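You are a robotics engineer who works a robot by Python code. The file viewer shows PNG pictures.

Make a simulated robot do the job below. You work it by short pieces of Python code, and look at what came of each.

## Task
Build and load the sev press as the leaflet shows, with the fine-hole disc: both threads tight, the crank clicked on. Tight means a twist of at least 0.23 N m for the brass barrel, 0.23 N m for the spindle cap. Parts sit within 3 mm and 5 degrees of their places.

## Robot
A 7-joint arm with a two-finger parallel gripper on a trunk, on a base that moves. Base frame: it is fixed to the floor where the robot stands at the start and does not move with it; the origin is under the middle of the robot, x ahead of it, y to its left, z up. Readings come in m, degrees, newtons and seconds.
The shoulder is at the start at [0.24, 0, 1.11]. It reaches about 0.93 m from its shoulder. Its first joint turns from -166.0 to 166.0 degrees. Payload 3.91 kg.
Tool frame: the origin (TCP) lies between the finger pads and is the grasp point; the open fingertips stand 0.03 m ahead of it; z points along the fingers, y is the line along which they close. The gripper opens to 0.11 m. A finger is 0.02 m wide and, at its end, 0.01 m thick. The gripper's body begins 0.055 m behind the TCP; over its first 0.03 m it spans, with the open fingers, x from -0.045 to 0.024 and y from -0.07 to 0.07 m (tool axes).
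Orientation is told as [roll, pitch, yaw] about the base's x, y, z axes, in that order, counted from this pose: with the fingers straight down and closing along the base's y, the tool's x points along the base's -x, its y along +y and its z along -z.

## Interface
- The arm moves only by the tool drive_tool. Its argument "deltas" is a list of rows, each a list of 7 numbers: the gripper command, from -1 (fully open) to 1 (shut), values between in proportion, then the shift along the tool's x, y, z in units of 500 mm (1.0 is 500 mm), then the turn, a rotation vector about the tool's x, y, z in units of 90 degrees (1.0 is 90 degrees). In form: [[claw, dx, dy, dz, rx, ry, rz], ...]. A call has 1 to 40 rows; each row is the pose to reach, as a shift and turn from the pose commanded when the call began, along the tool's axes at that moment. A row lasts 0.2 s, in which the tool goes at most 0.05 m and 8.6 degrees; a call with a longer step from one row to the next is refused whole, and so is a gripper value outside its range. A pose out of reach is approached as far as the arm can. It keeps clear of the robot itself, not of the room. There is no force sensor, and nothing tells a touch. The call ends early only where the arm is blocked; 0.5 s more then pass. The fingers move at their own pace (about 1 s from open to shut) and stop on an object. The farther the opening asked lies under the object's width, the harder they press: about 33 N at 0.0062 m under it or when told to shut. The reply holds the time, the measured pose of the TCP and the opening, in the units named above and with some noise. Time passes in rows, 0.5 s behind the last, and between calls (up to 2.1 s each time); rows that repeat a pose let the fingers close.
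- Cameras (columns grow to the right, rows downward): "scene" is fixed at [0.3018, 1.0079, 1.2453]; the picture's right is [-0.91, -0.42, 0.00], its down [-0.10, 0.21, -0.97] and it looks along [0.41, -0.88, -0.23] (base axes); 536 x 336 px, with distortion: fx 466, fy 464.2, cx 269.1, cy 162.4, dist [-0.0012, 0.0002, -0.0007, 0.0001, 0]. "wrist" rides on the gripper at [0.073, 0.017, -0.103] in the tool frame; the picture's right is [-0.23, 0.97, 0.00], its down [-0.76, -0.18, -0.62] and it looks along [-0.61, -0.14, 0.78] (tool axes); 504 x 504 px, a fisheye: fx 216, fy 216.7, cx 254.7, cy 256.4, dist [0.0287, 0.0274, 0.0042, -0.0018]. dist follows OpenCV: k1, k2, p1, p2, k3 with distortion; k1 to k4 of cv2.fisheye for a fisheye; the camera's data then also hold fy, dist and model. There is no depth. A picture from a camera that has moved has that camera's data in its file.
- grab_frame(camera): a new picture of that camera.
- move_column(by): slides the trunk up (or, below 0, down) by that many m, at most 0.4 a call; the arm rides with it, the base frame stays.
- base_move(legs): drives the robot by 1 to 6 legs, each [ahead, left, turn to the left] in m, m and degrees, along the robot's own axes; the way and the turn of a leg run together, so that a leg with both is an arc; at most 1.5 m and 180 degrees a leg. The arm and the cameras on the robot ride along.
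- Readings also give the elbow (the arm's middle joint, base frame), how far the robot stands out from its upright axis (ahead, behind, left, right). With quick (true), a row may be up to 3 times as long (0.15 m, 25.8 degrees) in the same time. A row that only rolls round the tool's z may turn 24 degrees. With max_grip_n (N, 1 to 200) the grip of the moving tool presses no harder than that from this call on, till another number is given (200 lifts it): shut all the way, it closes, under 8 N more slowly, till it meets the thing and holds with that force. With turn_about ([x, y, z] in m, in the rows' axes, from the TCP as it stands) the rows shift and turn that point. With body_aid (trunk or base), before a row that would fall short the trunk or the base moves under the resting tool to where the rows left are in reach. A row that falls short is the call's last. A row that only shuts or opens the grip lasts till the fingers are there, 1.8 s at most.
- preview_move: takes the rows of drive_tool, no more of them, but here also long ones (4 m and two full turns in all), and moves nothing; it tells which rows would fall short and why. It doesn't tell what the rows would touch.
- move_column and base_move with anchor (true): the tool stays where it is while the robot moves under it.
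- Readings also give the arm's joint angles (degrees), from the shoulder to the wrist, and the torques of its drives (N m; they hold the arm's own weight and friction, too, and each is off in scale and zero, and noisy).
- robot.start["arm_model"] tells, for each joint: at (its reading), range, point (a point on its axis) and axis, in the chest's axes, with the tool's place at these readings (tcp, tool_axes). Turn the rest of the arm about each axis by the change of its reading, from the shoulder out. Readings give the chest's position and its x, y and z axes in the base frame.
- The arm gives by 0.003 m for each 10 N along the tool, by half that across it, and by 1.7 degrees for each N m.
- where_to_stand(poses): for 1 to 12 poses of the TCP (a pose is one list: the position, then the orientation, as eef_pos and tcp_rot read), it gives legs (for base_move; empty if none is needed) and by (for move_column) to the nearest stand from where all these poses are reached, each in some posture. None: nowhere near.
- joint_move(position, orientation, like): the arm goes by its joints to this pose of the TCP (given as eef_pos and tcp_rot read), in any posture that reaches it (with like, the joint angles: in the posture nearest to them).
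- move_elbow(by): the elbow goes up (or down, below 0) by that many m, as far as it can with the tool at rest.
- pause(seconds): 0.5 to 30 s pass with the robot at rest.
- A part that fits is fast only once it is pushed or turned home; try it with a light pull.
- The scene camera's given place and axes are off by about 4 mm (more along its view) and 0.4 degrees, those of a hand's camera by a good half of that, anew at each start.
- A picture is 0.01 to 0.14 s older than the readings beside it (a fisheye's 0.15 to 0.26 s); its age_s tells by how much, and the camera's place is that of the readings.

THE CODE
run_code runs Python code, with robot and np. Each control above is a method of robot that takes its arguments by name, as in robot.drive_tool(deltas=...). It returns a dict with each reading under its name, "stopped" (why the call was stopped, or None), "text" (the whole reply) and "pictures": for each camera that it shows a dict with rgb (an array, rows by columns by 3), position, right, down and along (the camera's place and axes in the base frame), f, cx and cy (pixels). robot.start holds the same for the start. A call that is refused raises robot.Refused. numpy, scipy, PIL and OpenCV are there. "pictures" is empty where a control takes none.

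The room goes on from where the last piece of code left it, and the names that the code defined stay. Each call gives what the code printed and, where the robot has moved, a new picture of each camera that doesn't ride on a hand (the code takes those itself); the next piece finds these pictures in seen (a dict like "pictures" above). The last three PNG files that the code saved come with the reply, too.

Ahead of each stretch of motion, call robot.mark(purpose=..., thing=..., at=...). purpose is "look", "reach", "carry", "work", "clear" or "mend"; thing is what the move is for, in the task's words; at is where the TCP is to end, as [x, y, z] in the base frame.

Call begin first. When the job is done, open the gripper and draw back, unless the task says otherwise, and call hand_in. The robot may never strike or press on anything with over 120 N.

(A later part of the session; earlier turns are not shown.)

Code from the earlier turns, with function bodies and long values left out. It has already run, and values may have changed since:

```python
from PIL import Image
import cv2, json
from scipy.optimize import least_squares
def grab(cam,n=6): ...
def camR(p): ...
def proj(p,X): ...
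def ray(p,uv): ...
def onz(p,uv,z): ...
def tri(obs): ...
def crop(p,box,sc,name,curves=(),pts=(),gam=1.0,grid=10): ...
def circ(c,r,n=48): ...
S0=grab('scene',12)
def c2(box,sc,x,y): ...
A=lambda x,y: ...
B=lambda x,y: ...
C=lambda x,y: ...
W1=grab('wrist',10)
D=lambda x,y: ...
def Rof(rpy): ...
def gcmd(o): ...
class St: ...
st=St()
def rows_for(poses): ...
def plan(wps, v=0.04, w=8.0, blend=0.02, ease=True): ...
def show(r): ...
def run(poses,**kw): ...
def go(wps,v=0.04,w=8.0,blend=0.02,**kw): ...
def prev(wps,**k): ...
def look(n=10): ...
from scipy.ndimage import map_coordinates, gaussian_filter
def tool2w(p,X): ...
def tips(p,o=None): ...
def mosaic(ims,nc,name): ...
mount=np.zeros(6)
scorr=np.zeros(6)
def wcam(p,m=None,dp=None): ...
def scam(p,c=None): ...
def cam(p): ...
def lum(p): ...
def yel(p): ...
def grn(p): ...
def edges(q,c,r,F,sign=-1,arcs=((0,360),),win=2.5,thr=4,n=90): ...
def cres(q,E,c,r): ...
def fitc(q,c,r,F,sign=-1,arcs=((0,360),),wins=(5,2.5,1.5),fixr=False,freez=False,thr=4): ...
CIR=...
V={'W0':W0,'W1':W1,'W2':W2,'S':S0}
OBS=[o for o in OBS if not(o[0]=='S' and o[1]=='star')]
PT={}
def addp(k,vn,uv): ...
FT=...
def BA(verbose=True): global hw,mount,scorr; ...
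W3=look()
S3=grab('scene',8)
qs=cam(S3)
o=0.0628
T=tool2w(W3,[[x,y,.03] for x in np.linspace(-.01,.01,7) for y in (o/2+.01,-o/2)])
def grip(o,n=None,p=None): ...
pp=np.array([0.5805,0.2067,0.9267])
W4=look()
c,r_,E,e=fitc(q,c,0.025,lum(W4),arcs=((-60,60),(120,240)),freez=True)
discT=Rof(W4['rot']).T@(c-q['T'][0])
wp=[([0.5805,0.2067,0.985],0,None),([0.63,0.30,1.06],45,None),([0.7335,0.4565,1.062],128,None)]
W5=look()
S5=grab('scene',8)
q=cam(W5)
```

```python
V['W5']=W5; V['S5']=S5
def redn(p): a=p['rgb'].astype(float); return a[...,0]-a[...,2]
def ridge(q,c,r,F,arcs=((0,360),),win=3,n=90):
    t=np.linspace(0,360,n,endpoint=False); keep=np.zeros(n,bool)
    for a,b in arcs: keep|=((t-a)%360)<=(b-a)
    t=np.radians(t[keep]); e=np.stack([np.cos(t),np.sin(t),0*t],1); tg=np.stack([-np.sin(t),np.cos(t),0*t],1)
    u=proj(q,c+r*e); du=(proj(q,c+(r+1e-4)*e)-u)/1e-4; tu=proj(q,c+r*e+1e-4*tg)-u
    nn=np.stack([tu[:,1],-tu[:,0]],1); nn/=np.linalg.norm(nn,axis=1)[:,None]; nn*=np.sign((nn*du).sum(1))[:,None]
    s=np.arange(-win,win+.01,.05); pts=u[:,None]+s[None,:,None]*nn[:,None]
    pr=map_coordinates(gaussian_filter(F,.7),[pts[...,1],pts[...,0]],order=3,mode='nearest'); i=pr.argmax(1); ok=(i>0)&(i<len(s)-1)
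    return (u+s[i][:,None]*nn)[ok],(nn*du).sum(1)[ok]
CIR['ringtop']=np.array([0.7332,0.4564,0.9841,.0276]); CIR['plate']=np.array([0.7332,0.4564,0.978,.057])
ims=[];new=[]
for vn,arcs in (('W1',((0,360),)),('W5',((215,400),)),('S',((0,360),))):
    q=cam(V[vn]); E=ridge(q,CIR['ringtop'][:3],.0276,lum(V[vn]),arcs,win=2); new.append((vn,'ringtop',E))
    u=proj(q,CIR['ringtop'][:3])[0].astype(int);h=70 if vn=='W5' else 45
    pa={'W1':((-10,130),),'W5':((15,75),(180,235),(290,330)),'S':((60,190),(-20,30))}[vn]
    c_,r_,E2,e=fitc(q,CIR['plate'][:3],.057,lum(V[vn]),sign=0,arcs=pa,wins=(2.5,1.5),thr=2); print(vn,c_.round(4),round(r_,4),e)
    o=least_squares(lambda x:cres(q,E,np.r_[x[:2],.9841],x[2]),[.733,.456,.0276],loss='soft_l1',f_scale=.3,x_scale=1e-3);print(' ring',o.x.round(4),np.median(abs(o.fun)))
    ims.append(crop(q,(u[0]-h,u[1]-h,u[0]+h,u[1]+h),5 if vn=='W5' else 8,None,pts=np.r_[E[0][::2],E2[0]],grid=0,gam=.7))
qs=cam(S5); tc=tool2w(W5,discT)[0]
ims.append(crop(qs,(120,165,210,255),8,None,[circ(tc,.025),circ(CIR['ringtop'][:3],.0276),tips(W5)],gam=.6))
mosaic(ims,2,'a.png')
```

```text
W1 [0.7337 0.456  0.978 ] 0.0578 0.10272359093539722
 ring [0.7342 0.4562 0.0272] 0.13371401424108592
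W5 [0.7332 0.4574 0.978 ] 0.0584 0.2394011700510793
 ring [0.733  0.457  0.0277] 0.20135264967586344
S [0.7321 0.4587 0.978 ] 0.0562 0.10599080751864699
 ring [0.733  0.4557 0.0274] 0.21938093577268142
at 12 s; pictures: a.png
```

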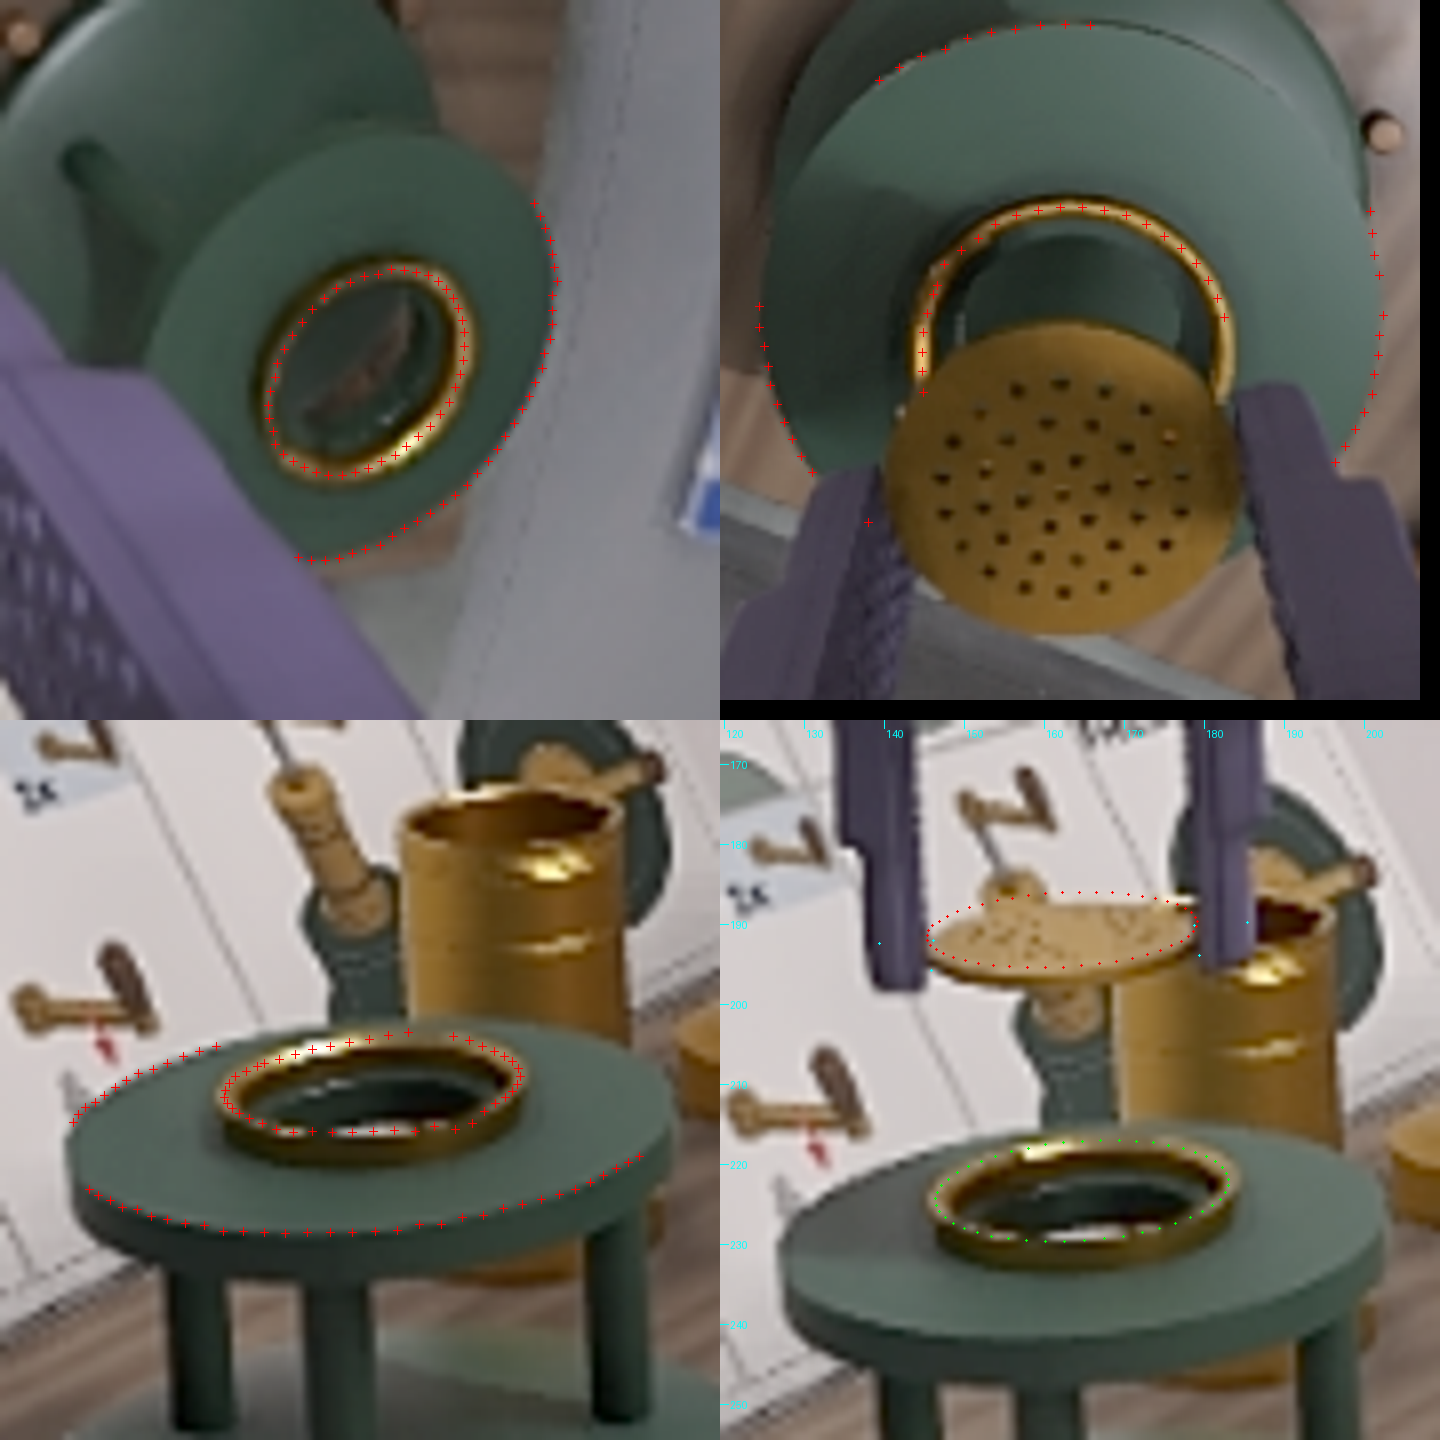

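```python
OBS+=new
q=cam(W5); c5,_,E,e=fitc(q,tc,.025,yel(W5),arcs=((-30,100),(155,280)),fixr=True,wins=(2,1.5)); print(c5,tc,e)
c5,_,Ew,e=fitc(q,tc,.025,lum(W5),sign=0,arcs=((-30,100),(155,280)),fixr=True,wins=(1.2,)); print(c5,tc,e)
# held-disc centre as a point seen by both cameras
addp('held5','W5',proj(q,tc)[0])
qs=cam(S5); cs_,r_,Es,e=fitc(qs,tc-[0,0,.0012],.025,yel(S5),arcs=((-30,30),(45,110)),fixr=True,wins=(2,1.5)); print(cs_,e)
addp('held5','S5',c2((120,165),8,1062-720,939-720))
addp('peg1','W5',c2((180,125),8,1111,241))
addp('barrel5','W5',[0,0]); PT.pop('barrel5')
PT.pop('ring')
PS=BA()
q=cam(W5); print('disc now',q['T'][0]+q['T'][1]@discT,'ring',CIR['ringtop'],'cmd',st.p)
```

```text
[0.73546749 0.45591123 1.03621765] [0.73548212 0.45611282 1.03621765] 0.1911665495788434
[0.73549856 0.45597771 1.03621765] [0.73548212 0.45611282 1.03621765] 0.265487812855243
[0.73352255 0.45821879 1.03501765] 0.09129186241275628
W0 star -0.0 0.15 | W0 fine 0.02 0.18 | W0 slot 0.0 0.2 | W1 star 0.03 0.15 | W1 fine -0.0 0.15 | W1 slot -0.02 0.12 | W2 star -0.01 0.17 | W2 fine 0.02 0.17 | W2 slot 0.03 0.15 | S fine -0.04 0.36 | S slot -0.03 0.19 | W1 ringtop -0.11 0.18 | W5 ringtop 0.05 0.36 | S ringtop -0.02 0.38 | S dough [0.5 0.4] | W5 peg1 [ 0.2 -0.6] | S peg2 [0.8 1. ] | W0 peg2 [0.2 0.6] | W2 peg2 [0.3 0.6] | ft W1 [-0.2 -0.1] | ft W1 [-0.1 -0.5] | ft W1 [-0.1  0.1] | ft W1 [0.3 0.8] | ft W2 [0.2 0.3] | ft W2 [-0.1 -0.3] | ft W2 [ 0.1 -0.1] | 
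mount [2.12 0.22 0.6 ] [0.03 0.08 0.26] sd [0.39 0.33 0.4 ] [0.1  0.13 0.1 ] hw [ 0.0097 -0.0014]
scene [ 1.9 -1.2 -2.1] [ 0.3  -0.28 -0.13]
W0 [0.42 0.16 0.1 ] [ 0.02 -0.06 -0.04]; W1 [-0.66 -0.9   0.14] [-0.12  0.07  0.01]; W2 [ 0.11  0.84 -0.08] [ 0.1  -0.04 -0.01]; W3 [ 0. -0.  0.] [ 0.  0. -0.]; W5 [ 0.03 -0.12 -0.14] [-0.03 -0.01  0.02]; 
fine [0.58   0.2072 0.9006 0.025 ] [0.46 0.43 0.76 0.07]
ringtop [0.7334 0.4562 0.9854 0.0274] [0.45 0.55 0.79 0.11]
slot [0.582  0.292  0.9007 0.025 ] [0.42 0.44 0.74 0.07]
star [0.5754 0.1224 0.9002 0.025 ] [0.53 0.46 0.76 0.07]
knob [0.6697 0.1162 0.9169]
dough [0.6805 0.2106 0.9598]
barrel [0.8004 0.3142 0.9927]
peg1 [0.6732 0.4007 0.897 ]
peg2 [0.6765 0.5153 0.8974]
hub [0.5882 0.5227 0.908 ]
starc [0.5753 0.1227 0.9008]
held5 [0.7355 0.4563 1.0356]
disc now [0.73551677 0.45597969 1.03607564] ring [0.73335371 0.45615499 0.98538421 0.02740326] cmd [0.7335 0.4565 1.062 ]
at 12 s; pictures: none, as the robot has not moved
```

```python
robot.mark(purpose='carry',thing='fine-hole disc',at=[0.7315,0.4567,1.0165])
r=go([([0.7315,0.4567,1.04],None,None),([0.7315,0.4567,1.019],None,None)],v=0.02,blend=0.008)
W6=look(); S6=grab('scene',12); q=cam(W6); qs=cam(S6)
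tc=q['T'][0]+q['T'][1]@discT; print('disc',tc)
rc=CIR['ringtop'][:3]
crop(q,(200,170,310,275),10,'c.png',[circ(rc,.0274),circ(rc,.029),circ(tc,.025)],gam=.7)
crop(qs,(130,200,200,245),18,'a.png',[circ(rc,.0274),circ(tc,.025)],gam=.7)
```

```text
t 13.3 pos [0.7311, 0.4558, 1.0204] rot [-0.1, 0.0, 127.8] open 0.049 stopped None
  err mm [-0.4 -0.9  1.4] q [-78.8, 108.2, 88.8, 98.9, 71.9, 88.4, 32.1] tau [0.09, 15.12, -9.77, -2.12, 0.02, 0.0, 0.08] trunk [-0.625, 0.057]
disc [0.73185421 0.45546807 0.99401886]
at 13 s; pictures: scene, c.png, a.png
```

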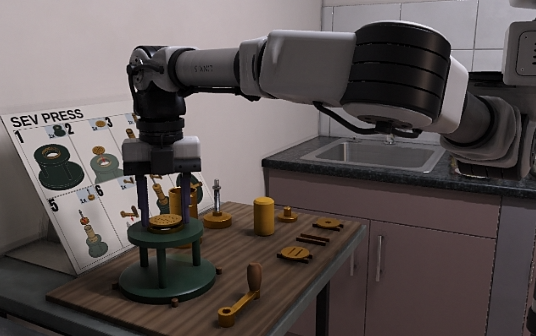

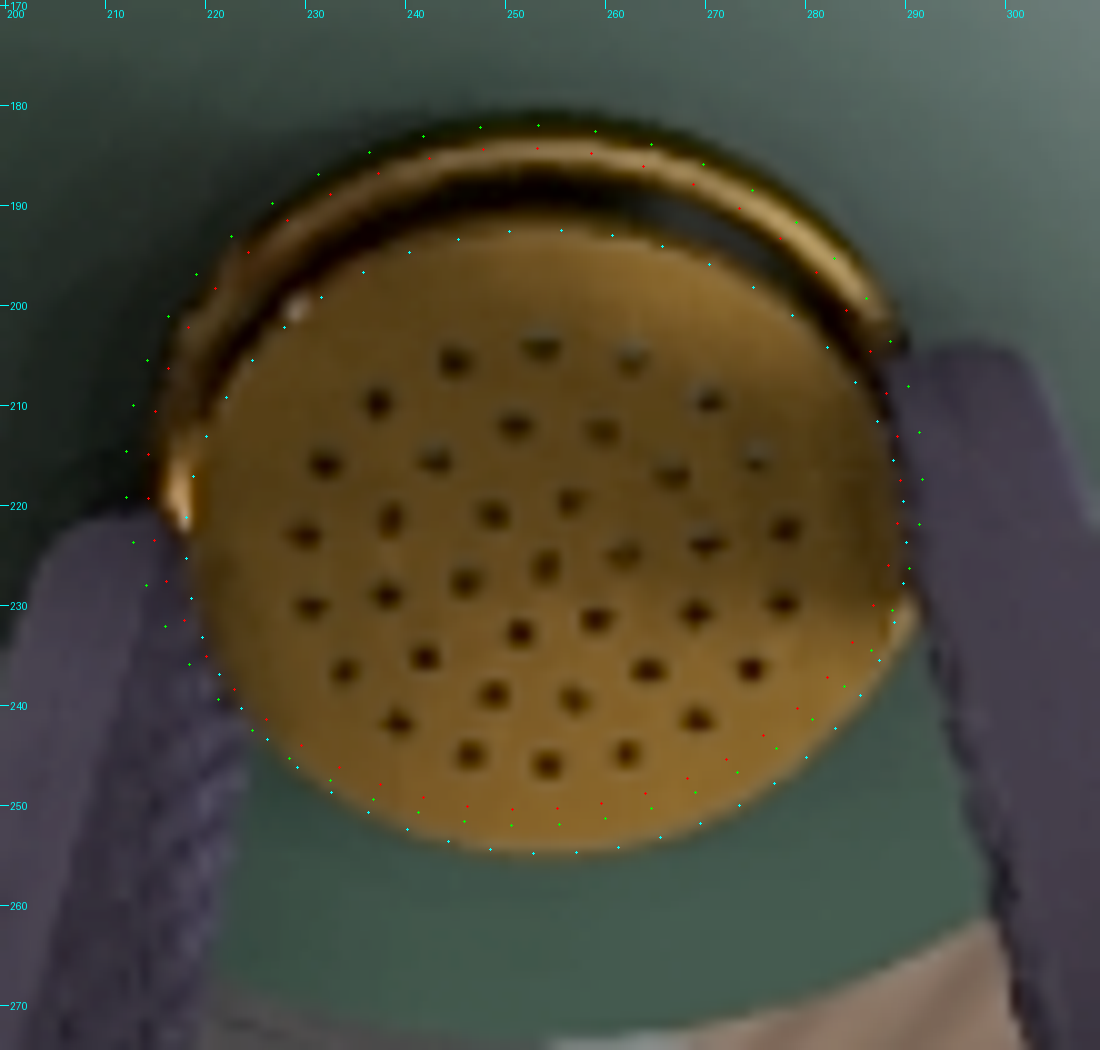

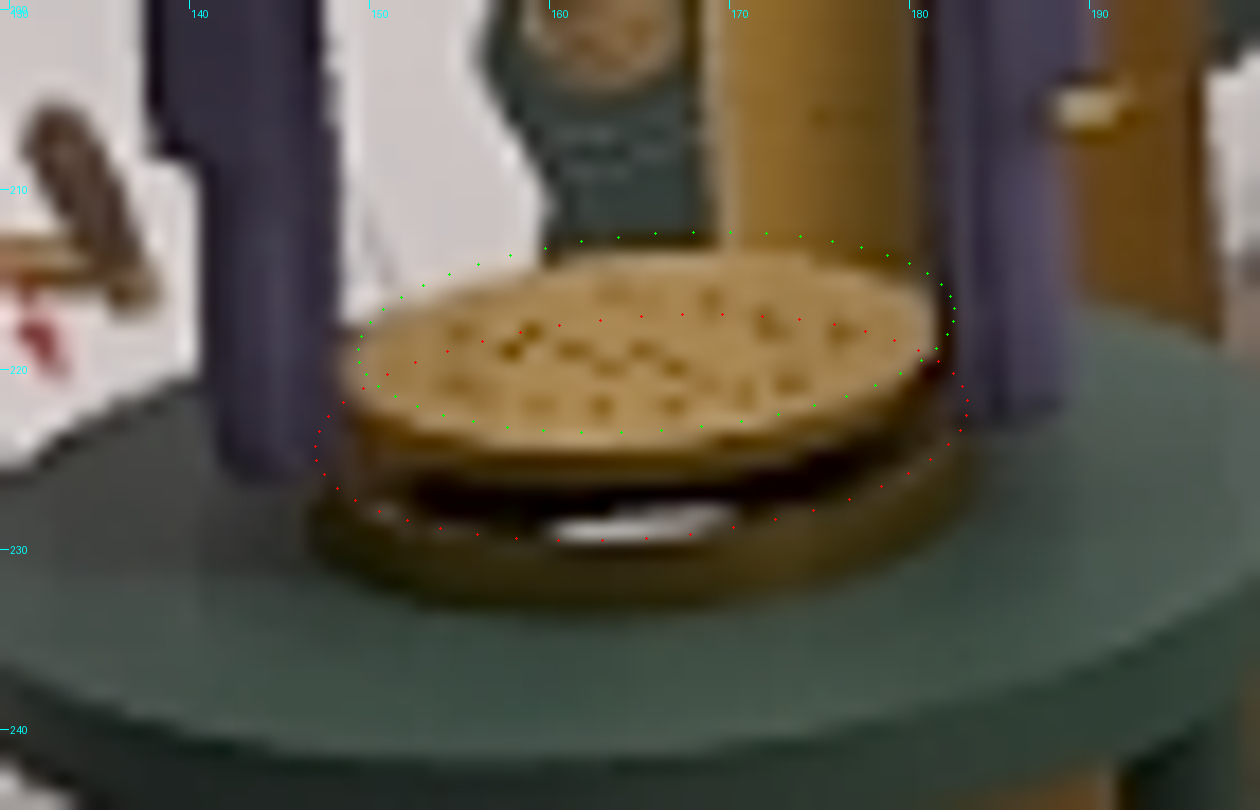

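```python
E=ridge(q,rc+[0,0,.0015],.0274,lum(W6),((232,375),),win=3.5)
for dz in (.006,.007,.008):
    z=tc[2]-dz
    o=least_squares(lambda x:cres(q,E,np.r_[x[:2],z],.0274),[.733,.456],loss='soft_l1',f_scale=.3,x_scale=1e-3);print(dz,'ring-disc mm',((o.x-tc[:2])*1e3).round(2),np.median(abs(o.fun)))
o=least_squares(lambda x:cres(q,E,x,.0274),rc,loss='soft_l1',f_scale=.3,x_scale=1e-3);print('free',((o.x-tc)*1e3).round(2))
cd,_,Ed,e=fitc(q,tc,.025,lum(W6),sign=0,arcs=((255,365),(85,175)),fixr=True,wins=(1.2,)); print((cd-tc)*1e3,e)
cs_,r_,Es,e=fitc(qs,tc-[0,0,.0015],.025,lum(S6),sign=0,arcs=((70,180),(270,345)),fixr=True,wins=(1.2,1)); print('scene disc',cs_,e)
crop(q,(200,170,310,275),10,'c.png',pts=np.r_[E[0],Ed[0]],gam=.7)
```

```text
0.006 ring-disc mm [ 0.42 -0.7 ] 0.0924815174795309
0.007 ring-disc mm [ 0.31 -0.39] 0.11221427841156587
0.008 ring-disc mm [ 0.21 -0.08] 0.15263723270191987
free [ 0.59 -1.15 -4.56]
[ 0.13665698 -0.03565361  0.        ] 0.17401922218704957
scene disc [0.73295165 0.45610622 0.99251886] 0.12378178115759866
at 13 s; pictures: c.png
```

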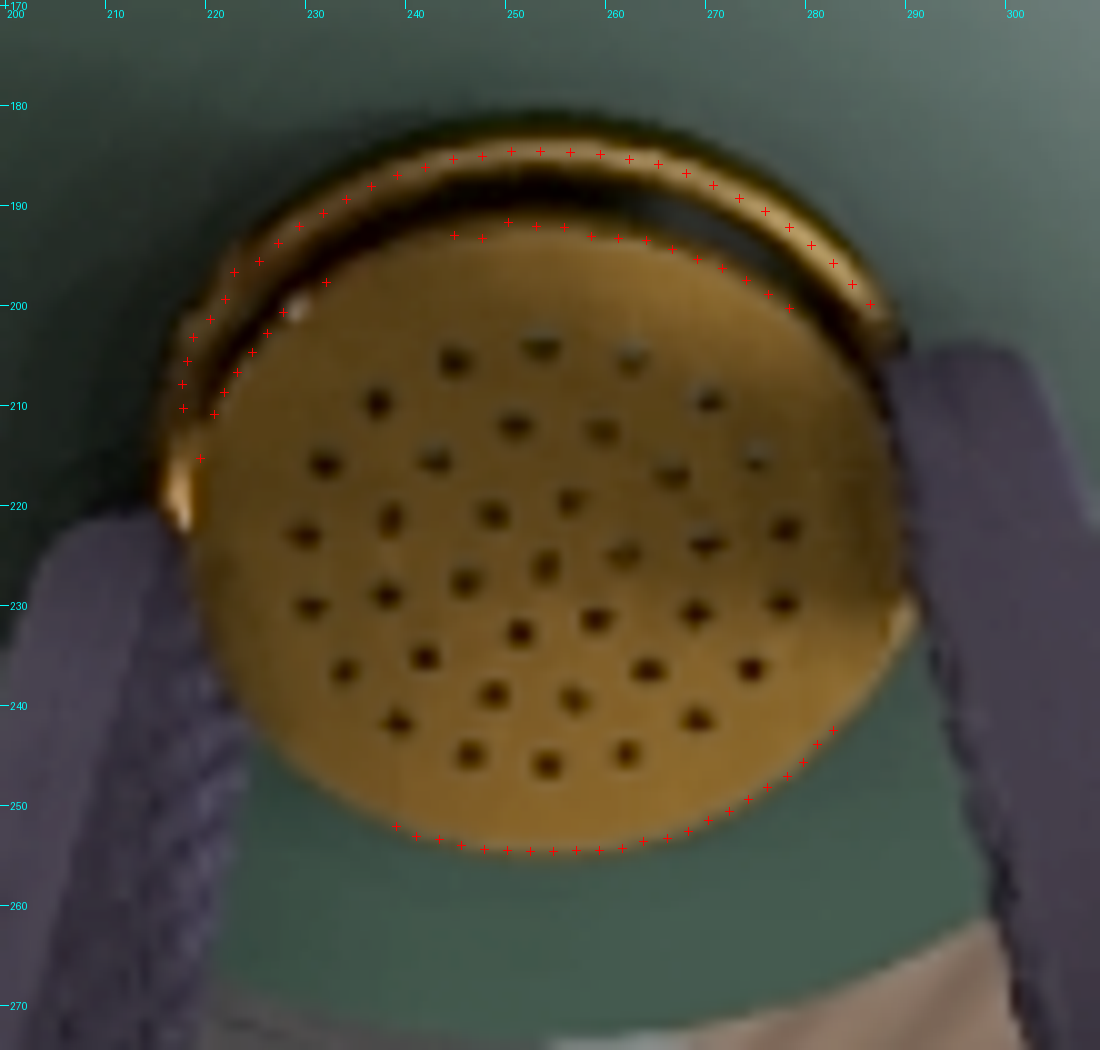

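```python
pp=np.array([0.7318,0.4564,1.0160])
r=run([((st.p+pp)/2,st.rpy,0.0),(pp,st.rpy,0.0),(pp,st.rpy,0.0)])
robot.mark(purpose='clear',thing='fine-hole disc',at=list(pp))
r=grip(0.062)
W7=look(); S7=grab('scene',12); q=cam(W7); qs=cam(S7)
crop(q,(200,170,310,275),10,'c.png',gam=.7)
crop(qs,(130,200,200,245),18,'a.png',gam=.7)
```

```text
t 14.0 pos [0.731, 0.4559, 1.0201] rot [0.0, 0.0, 127.8] open 0.049 stopped None
  err mm [-0.8 -0.5  4.1] q [-78.8, 108.1, 88.8, 98.9, 71.9, 88.4, 32.1] tau [1.11, 12.72, -6.73, -1.63, -0.07, 0.06, 0.12] trunk [-0.625, 0.057]
t 15.0 pos [0.7311, 0.4556, 1.0161] rot [0.0, 0.0, 127.8] open 0.0623 stopped None
  err mm [-0.7 -0.8  0.1] q [-78.8, 108.0, 89.0, 99.0, 72.1, 88.1, 32.0] tau [0.35, 15.27, -9.7, -2.13, 0.01, 0.02, 0.1] trunk [-0.625, 0.057]
at 15 s; pictures: scene, c.png, a.png
```

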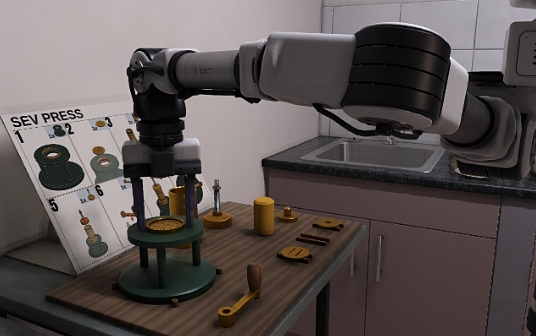

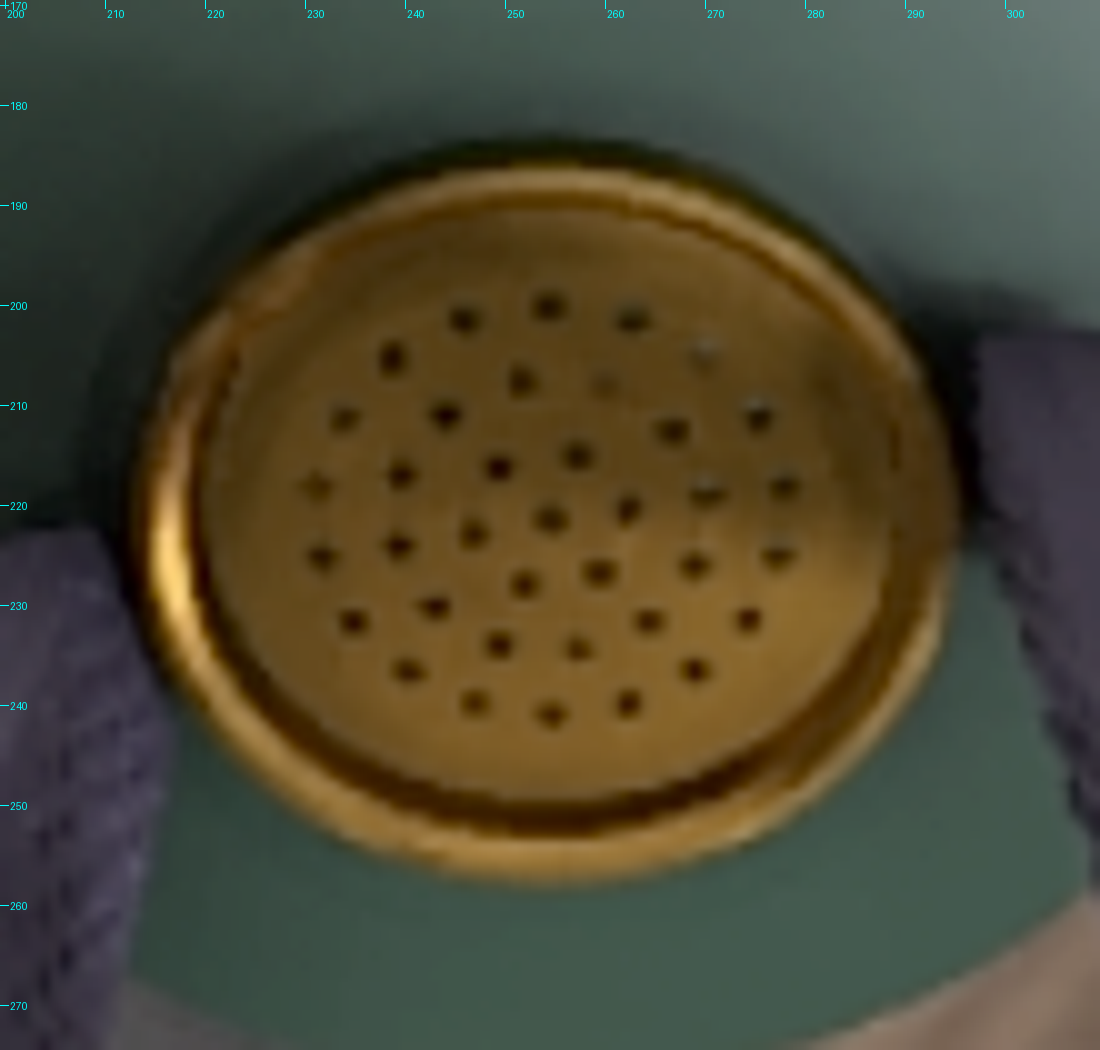

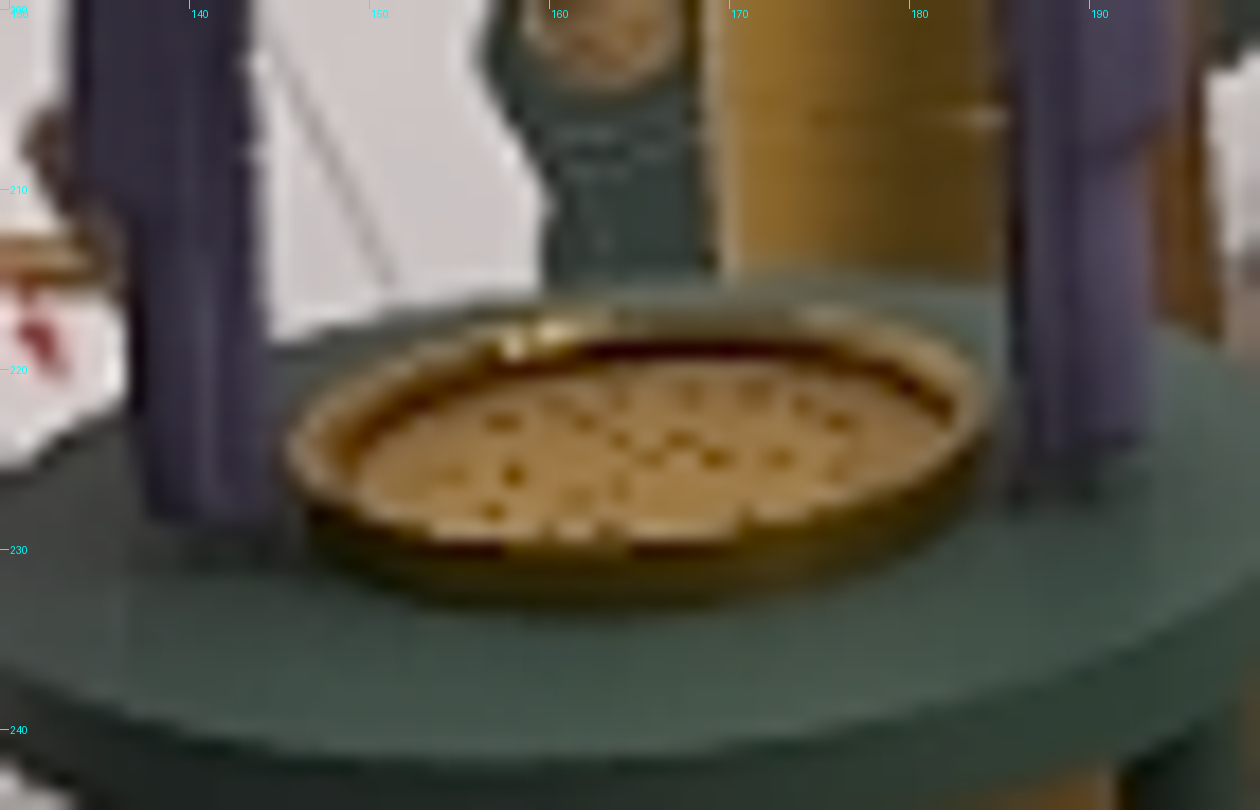

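```python
V['W4']=W4;V['W7']=W7;V['S7']=S7;V['W6']=W6;V['S6']=S6
FT=[f for f in FT if f[0]=='W1']
FT+=[('W3',1,1,c2((180,165),8,945,312)),('W3',1,-1,c2((180,165),8,227,462)),('W7',1,1,c2((200,170),10,970,333)),('W7',1,-1,c2((200,170),10,95,525))]
# fingertips in the scene camera: near-bottom edge midpoints (tool x=-0.01), about 4 mm outside the pad face
FS=[('S7','W7',1,c2((130,200),18,1085,443)),('S7','W7',-1,c2((130,200),18,205,522)),('S6','W6',1,c2((130,200),18,1005,415)),('S6','W6',-1,c2((130,200),18,272,483)),
    ('S5','W5',1,c2((120,165),8,1226-720,968-720)),('S5','W5',-1,c2((120,165),8,899-720,991-720))]
print([ (proj(cam(V[a]),tool2w(V[b],[-.01,s_*(V[b]['open']/2+.005),.03]))[0]-uv).round(1) for a,b,s_,uv in FS])
FS=[(a,b,-s_,uv) if np.abs(proj(cam(V[a]),tool2w(V[b],[-.01,s_*(V[b]['open']/2+.005),.03]))[0]-uv).max()>10 else (a,b,s_,uv) for a,b,s_,uv in FS]
q=cam(W7)
E=ridge(q,rc,.0274,lum(W7),((60,350),),win=2.5); OBS.append(('W7','ringtop',E))
E=ridge(cam(W6),rc+[0,0,.0015],.0274,lum(W6),((232,375),),win=3.5); OBS.append(('W6','ringtop',E))
for vn in ('W3','W4'):
    _,_,E,_=fitc(cam(V[vn]),CIR['fine'][:3],0.025,lum(V[vn]),arcs=((-60,60),(120,240)),freez=True)
    if vn=='W3': OBS.append((vn,'fine',E))
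addp('seated','W7',c2((200,170),10,551,520)); addp('seated','S7',c2((130,200),18,650,450))
def BA(verbose=True):
    global mount,scorr,hw
    vs=[v for v in V if V[v]['model']=='fisheye']; ck=sorted({o[1] for o in OBS}); pk=list(PT)
    x0=np.r_[mount,scorr,0.01,0,np.concatenate([V[v].get('dp',np.zeros(6)) for v in vs]),np.concatenate([CIR[k] for k in ck]),np.concatenate([tri([(cam(V[v]),uv) for v,uv in PT[k]])[0] for k in pk])]
    def un(x):
        i=14;dp={v:x[i+6*j:i+6*j+6] for j,v in enumerate(vs)};i+=6*len(vs)
        cs={k:x[i+4*j:i+4*j+4] for j,k in enumerate(ck)};i+=4*len(ck)
        ps={k:x[i+3*j:i+3*j+3] for j,k in enumerate(pk)}
        qs={v:(wcam(V[v],x[:6],dp[v]) if v in dp else scam(V[v],x[6:12])) for v in V}
        return dp,cs,ps,qs
    def f(x,det=False):
        dp,cs,ps,qs=un(x); R=[x[:3]/.003,x[3:6]/np.radians(.35),x[6:9]/.005,x[9:12]/np.radians(.4),[(x[12]-.01)/.0007,x[13]/.004]]
        for v in vs: R+=[dp[v][:3]/.0006,dp[v][3:]/np.radians(.08)]
        for v,k,E in OBS:
            e=cres(qs[v],E,cs[k][:3],cs[k][3]); R.append(e/.15*np.sqrt(6/len(e)))
            if det: print(v,k,round(e.mean(),2),round(e.std(),2),end=' | ')
        for k in pk:
            for v,uv in PT[k]:
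                e=proj(qs[v],ps[k])[0]-uv; R.append(e/.4)
                if det and np.abs(e).max()>.5: print(v,k,e.round(1),end=' | ')
        for v,sx,sy,uv in FT:
            t,Rr=qs[v]['T']; o=V[v]['open']+x[13]
            e=proj(qs[v],t+Rr@[sx*x[12],sy*o/2,.03])[0]-uv; R.append(e/.4)
            if det: print('ft',v,e.round(1),end=' | ')
        for a,b,s_,uv in FS:
            t,Rr=qs[b]['T']; e=proj(qs[a],t+Rr@[-x[12],s_*((V[b]['open']+x[13])/2+.0045),.03])[0]-uv; R.append(e/.35)
            if det: print('fs',a,e.round(1),end=' | ')
        return np.concatenate(R)
    o=least_squares(f,x0,x_scale=1e-3,loss='soft_l1',f_scale=2); x=o.x
    sd=np.sqrt(np.diag(np.linalg.inv(o.jac.T@o.jac)))
    dp,cs,ps,qs=un(x); mount,scorr,hw=x[:6].copy(),x[6:12].copy(),x[12]
    for v in vs: V[v]['dp']=dp[v].copy()
    for k in ck: CIR[k]=cs[k].copy()
    if verbose: f(x,True)
    print('\nmount',(mount[:3]*1e3).round(2),np.degrees(mount[3:]).round(2),'sd',(sd[:3]*1e3).round(2),np.degrees(sd[3:6]).round(2),'hw,delta',x[12:14].round(4))
    print('scene',(scorr[:3]*1e3).round(1),np.degrees(scorr[3:]).round(2))
    for v in vs: print(v,(dp[v][:3]*1e3).round(2),np.degrees(dp[v][3:]).round(2),end='; ')
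    print(); _,csd,_,_=un(sd)
    for k in ck: print(k,cs[k].round(4),(csd[k]*1e3).round(2))
    for k in pk: print(k,ps[k].round(4))
    return ps
PS=BA()
```

```text
[array([ 1. , -0.9]), array([ 1.4, -1.8]), array([ 0.8, -1.6]), array([ 1.9, -2.6]), array([ 0.2, -1. ]), array([ 0.9, -1.4])]
W0 star 0.0 0.15 | W0 fine 0.03 0.18 | W0 slot 0.0 0.2 | W1 star 0.03 0.15 | W1 fine -0.0 0.15 | W1 slot -0.01 0.12 | W2 star -0.02 0.17 | W2 fine 0.02 0.17 | W2 slot 0.02 0.15 | S fine -0.05 0.36 | S slot -0.04 0.19 | W1 ringtop -0.14 0.18 | W5 ringtop 0.04 0.36 | S ringtop -0.02 0.38 | W7 ringtop -0.13 0.88 | W6 ringtop 0.04 0.33 | W3 fine 0.0 0.24 | W5 peg1 [ 0.2 -0.5] | S peg2 [0.8 1.2] | W0 peg2 [0.2 0.7] | W2 peg2 [0.3 0.7] | ft W1 [-0.1 -0.3] | ft W1 [-0.1 -0.9] | ft W1 [-0.3  0.1] | ft W1 [0.1 0.7] | ft W3 [-0.3 -0.1] | ft W3 [ 0.2 -0.2] | ft W7 [0.5 0.7] | ft W7 [-0.6  0. ] | fs S7 [-0.   0.4] | fs S7 [-0.  -0.3] | fs S6 [-0.2  0.4] | fs S6 [ 0.5 -0.5] | fs S5 [0.1 0.2] | fs S5 [ 0.4 -0. ] | 
mount [ 2.7   0.54 -0.95] [0.05 0.04 0.16] sd [0.38 0.32 0.5 ] [0.09 0.12 0.09] hw,delta [0.0098 0.0014]
scene [ 2.2 -2.7 -1.7] [ 0.28 -0.08  0.  ]
W0 [ 0.27 -0.07  0.04] [ 0.   -0.04 -0.03]; W1 [-0.75 -1.62  0.03] [-0.11  0.05 -0.  ]; W2 [-0.05  0.33  0.01] [ 0.1  -0.04 -0.02]; W3 [0.82 0.78 0.33] [ 0.01 -0.01 -0.  ]; W5 [-1.07 -0.45  0.24] [-0.04  0.02  0.02]; W4 [-0.  0. -0.] [-0.  0.  0.]; W7 [0.47 0.   0.03] [-0.03  0.    0.  ]; W6 [ 0.08  0.57 -0.76] [0.01 0.01 0.  ]; 
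fine [0.5791 0.207  0.9023 0.025 ] [0.46 0.36 0.63 0.07]
ringtop [0.7325 0.455  0.9876 0.0274] [0.38 0.38 0.41 0.09]
slot [0.5812 0.2917 0.9025 0.025 ] [0.41 0.36 0.54 0.06]
star [0.5743 0.1223 0.902  0.025 ] [0.54 0.41 0.69 0.07]
knob [0.6684 0.1159 0.9188]
dough [0.6793 0.2101 0.9617]
barrel [0.7989 0.313  0.9949]
peg1 [0.6723 0.3997 0.8991]
peg2 [0.6759 0.5143 0.8994]
hub [0.5877 0.5219 0.91  ]
starc [0.5742 0.1225 0.9025]
held5 [0.7347 0.4551 1.0376]
seated [0.7323 0.4542 0.9849]
at 15 s; pictures: none, as the robot has not moved
```

```python
wp=[([0.7318,0.4564,1.055],140,0.07),([0.799,0.313,1.065],235,0.076),([0.799,0.313,1.045],245,0.076)]
prev(wp)
robot.mark(purpose='reach',thing='brass barrel',at=[0.799,0.313,1.045])
r=go(wp,v=0.03,w=8.4,blend=0.025)
W8=look(); S8=grab('scene',8); q=cam(W8)
crop(q,(0,0,504,504),2,'w.png',grid=50)
bc=np.array([0.799,0.313,0.995])
crop(q,(195,135,315,265),9,'c.png',[circ(bc,.026),circ(bc-[0,0,.095],.033)],gam=.7)
```

```text
every row is in reach
t 18.7 pos [0.7983, 0.3123, 1.0459] rot [-0.4, -0.1, -115.1] open 0.0762 stopped None
  err mm [-0.7 -0.7  0.9] q [-58.7, 111.1, 89.4, 93.1, 68.8, 89.7, -99.2] tau [0.22, 15.36, -9.62, -2.44, 0.05, 0.07, 0.12] trunk [-0.625, 0.057]
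at 19 s; pictures: scene, w.png, c.png
```

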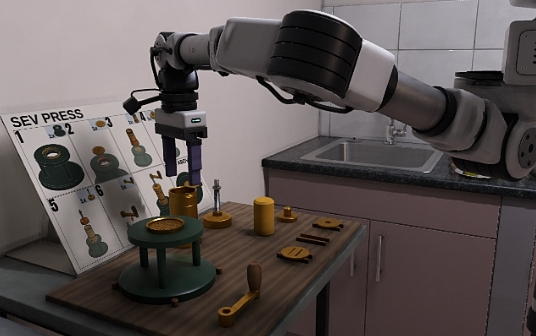

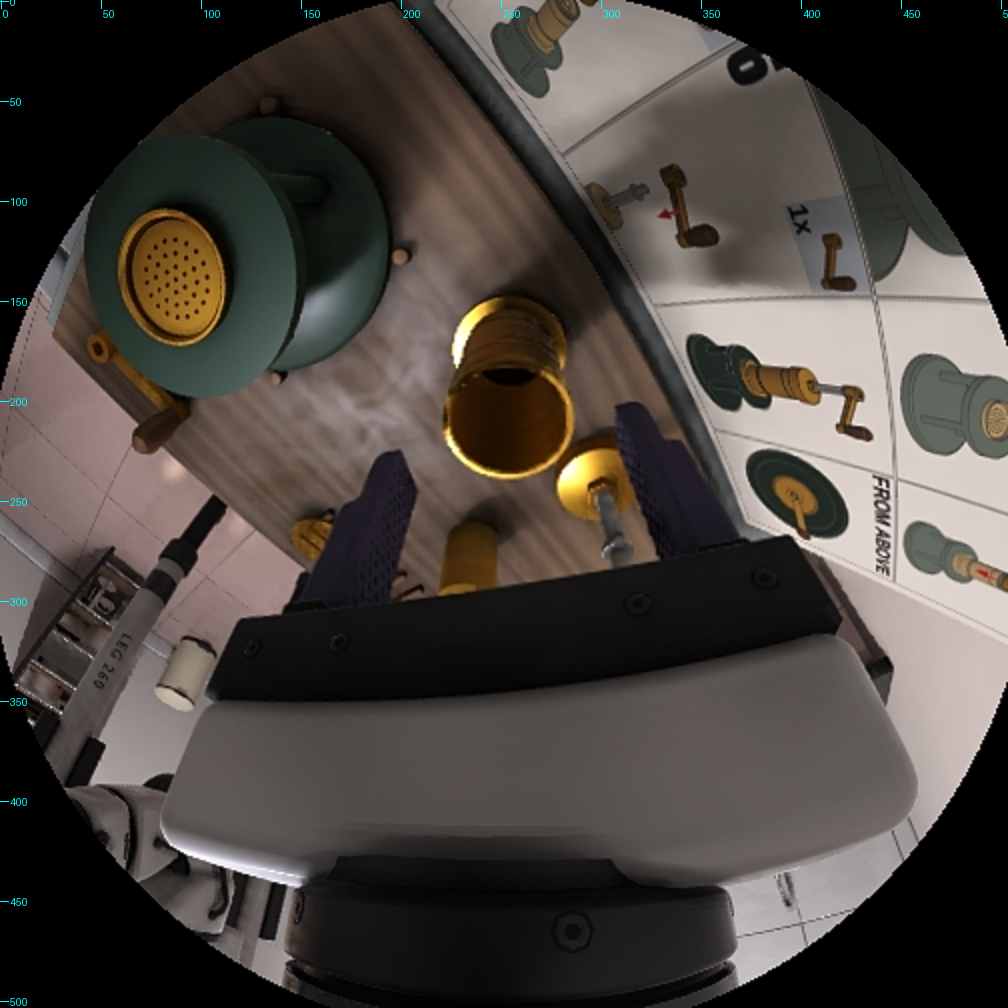

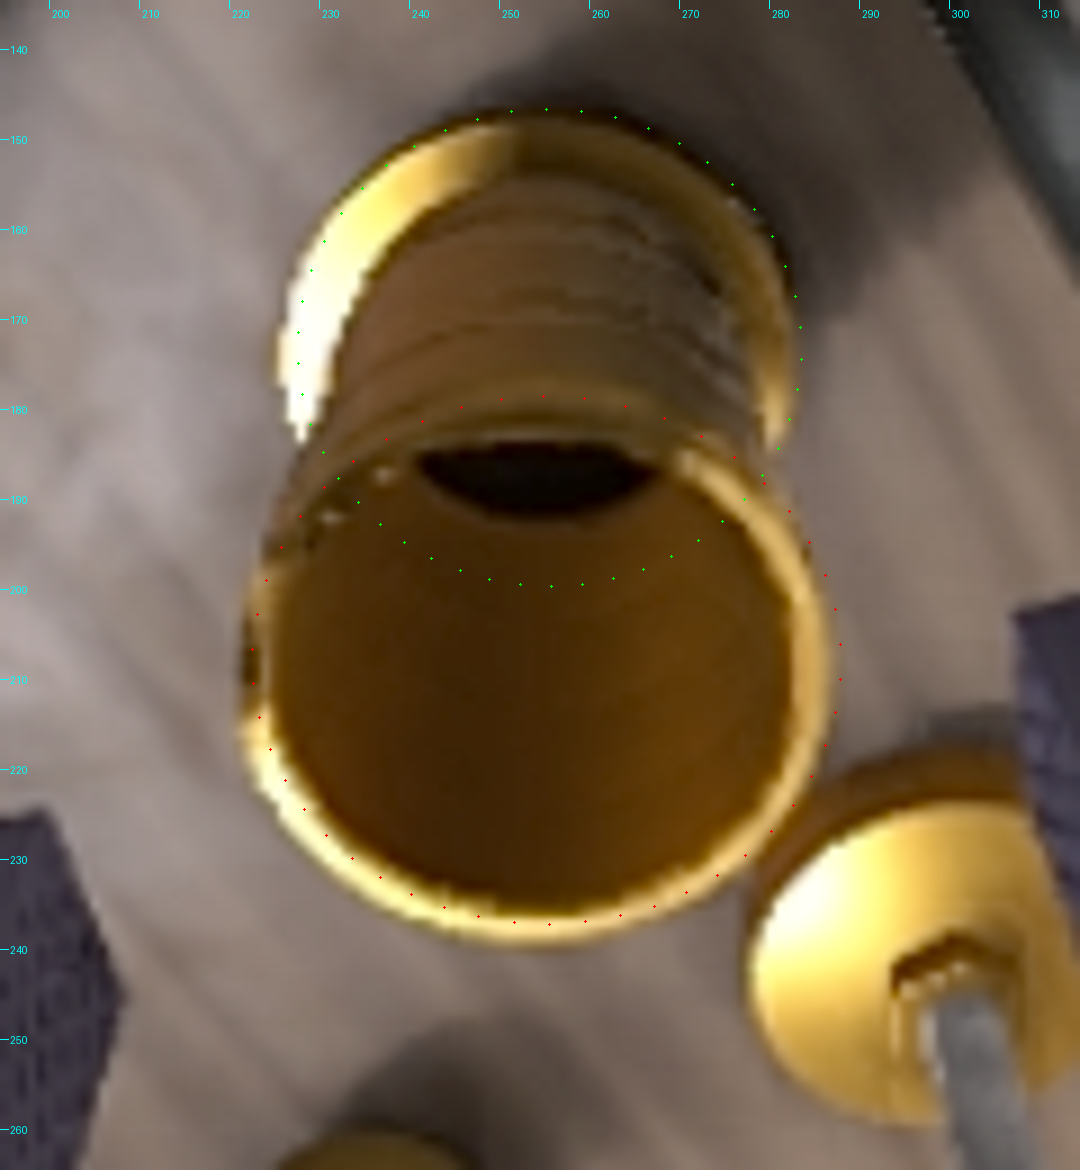

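```python
V['W8']=W8
def persp(p,target,fov,size=900,up=(0,0,1),gam=.7):
    q=cam(p); a=np.array(target)-q['position']; a/=np.linalg.norm(a); rt=np.cross(a,up); rt/=np.linalg.norm(rt); dn=np.cross(a,rt)
    g=np.tan(np.radians(fov/2))*np.linspace(-1,1,size); X,Y=np.meshgrid(g,g)
    d=a+X[...,None]*rt+Y[...,None]*dn; uv=proj(q,q['position']+d.reshape(-1,3)).astype(np.float32).reshape(size,size,2)
    im=cv2.remap(p['rgb'],uv[...,0],uv[...,1],cv2.INTER_CUBIC)
    return Image.fromarray((255*(im/255.)**gam).astype(np.uint8))
q=cam(W8)
tgt=q['position']+ray(q,[375,165])[0]
persp(W8,tgt,60,1200).save('leaf.png')
c_,r_,E,e=fitc(q,bc+[0.0005,-.001,0],.0232,lum(W8),sign=1,arcs=((85,380),),wins=(3,2,1.5),thr=8); print('inner',c_.round(4),r_,e)
CIR['bin']=np.r_[c_,r_]; OBS.append(('W8','bin',E))
q5=cam(W5); c5_,r5_,E5,e=fitc(q5,c_,r_,lum(W5),sign=1,arcs=((30,200),),wins=(4,2,1.5),thr=4); print('inner5',c5_.round(4),r5_,e); OBS.append(('W5','bin',E5))
q1=cam(W1); c1_,r1_,E1,e=fitc(q1,c_,r_,lum(W1),sign=1,wins=(2,1.5),thr=4); print('inner1',c1_.round(4),r1_,e)
u=proj(q,PS['seated'])[0];print(u)
mosaic([crop(q,(215,175,295,245),8,None,pts=E[0],gam=.7),crop(q5,(205,0,305,70),6,None,pts=E5[0],gam=.7),crop(q,(55,100,125,175),8,None,pts=[u],gam=.7),crop(q,(270,215,335,290),8,None,gam=.7)],2,'a.png')
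```

```text
inner [0.7973 0.3126 0.995 ] 0.023887509077753062 0.1979103130697225
inner5 [0.8002 0.3133 0.995 ] 0.02407977716708066 0.11571194647770765
inner1 [0.8003 0.3137 0.995 ] 0.02307518781805418 0.1928980485602722
[ 87.88041669 138.69099775]
at 19 s; pictures: leaf.png, a.png
```

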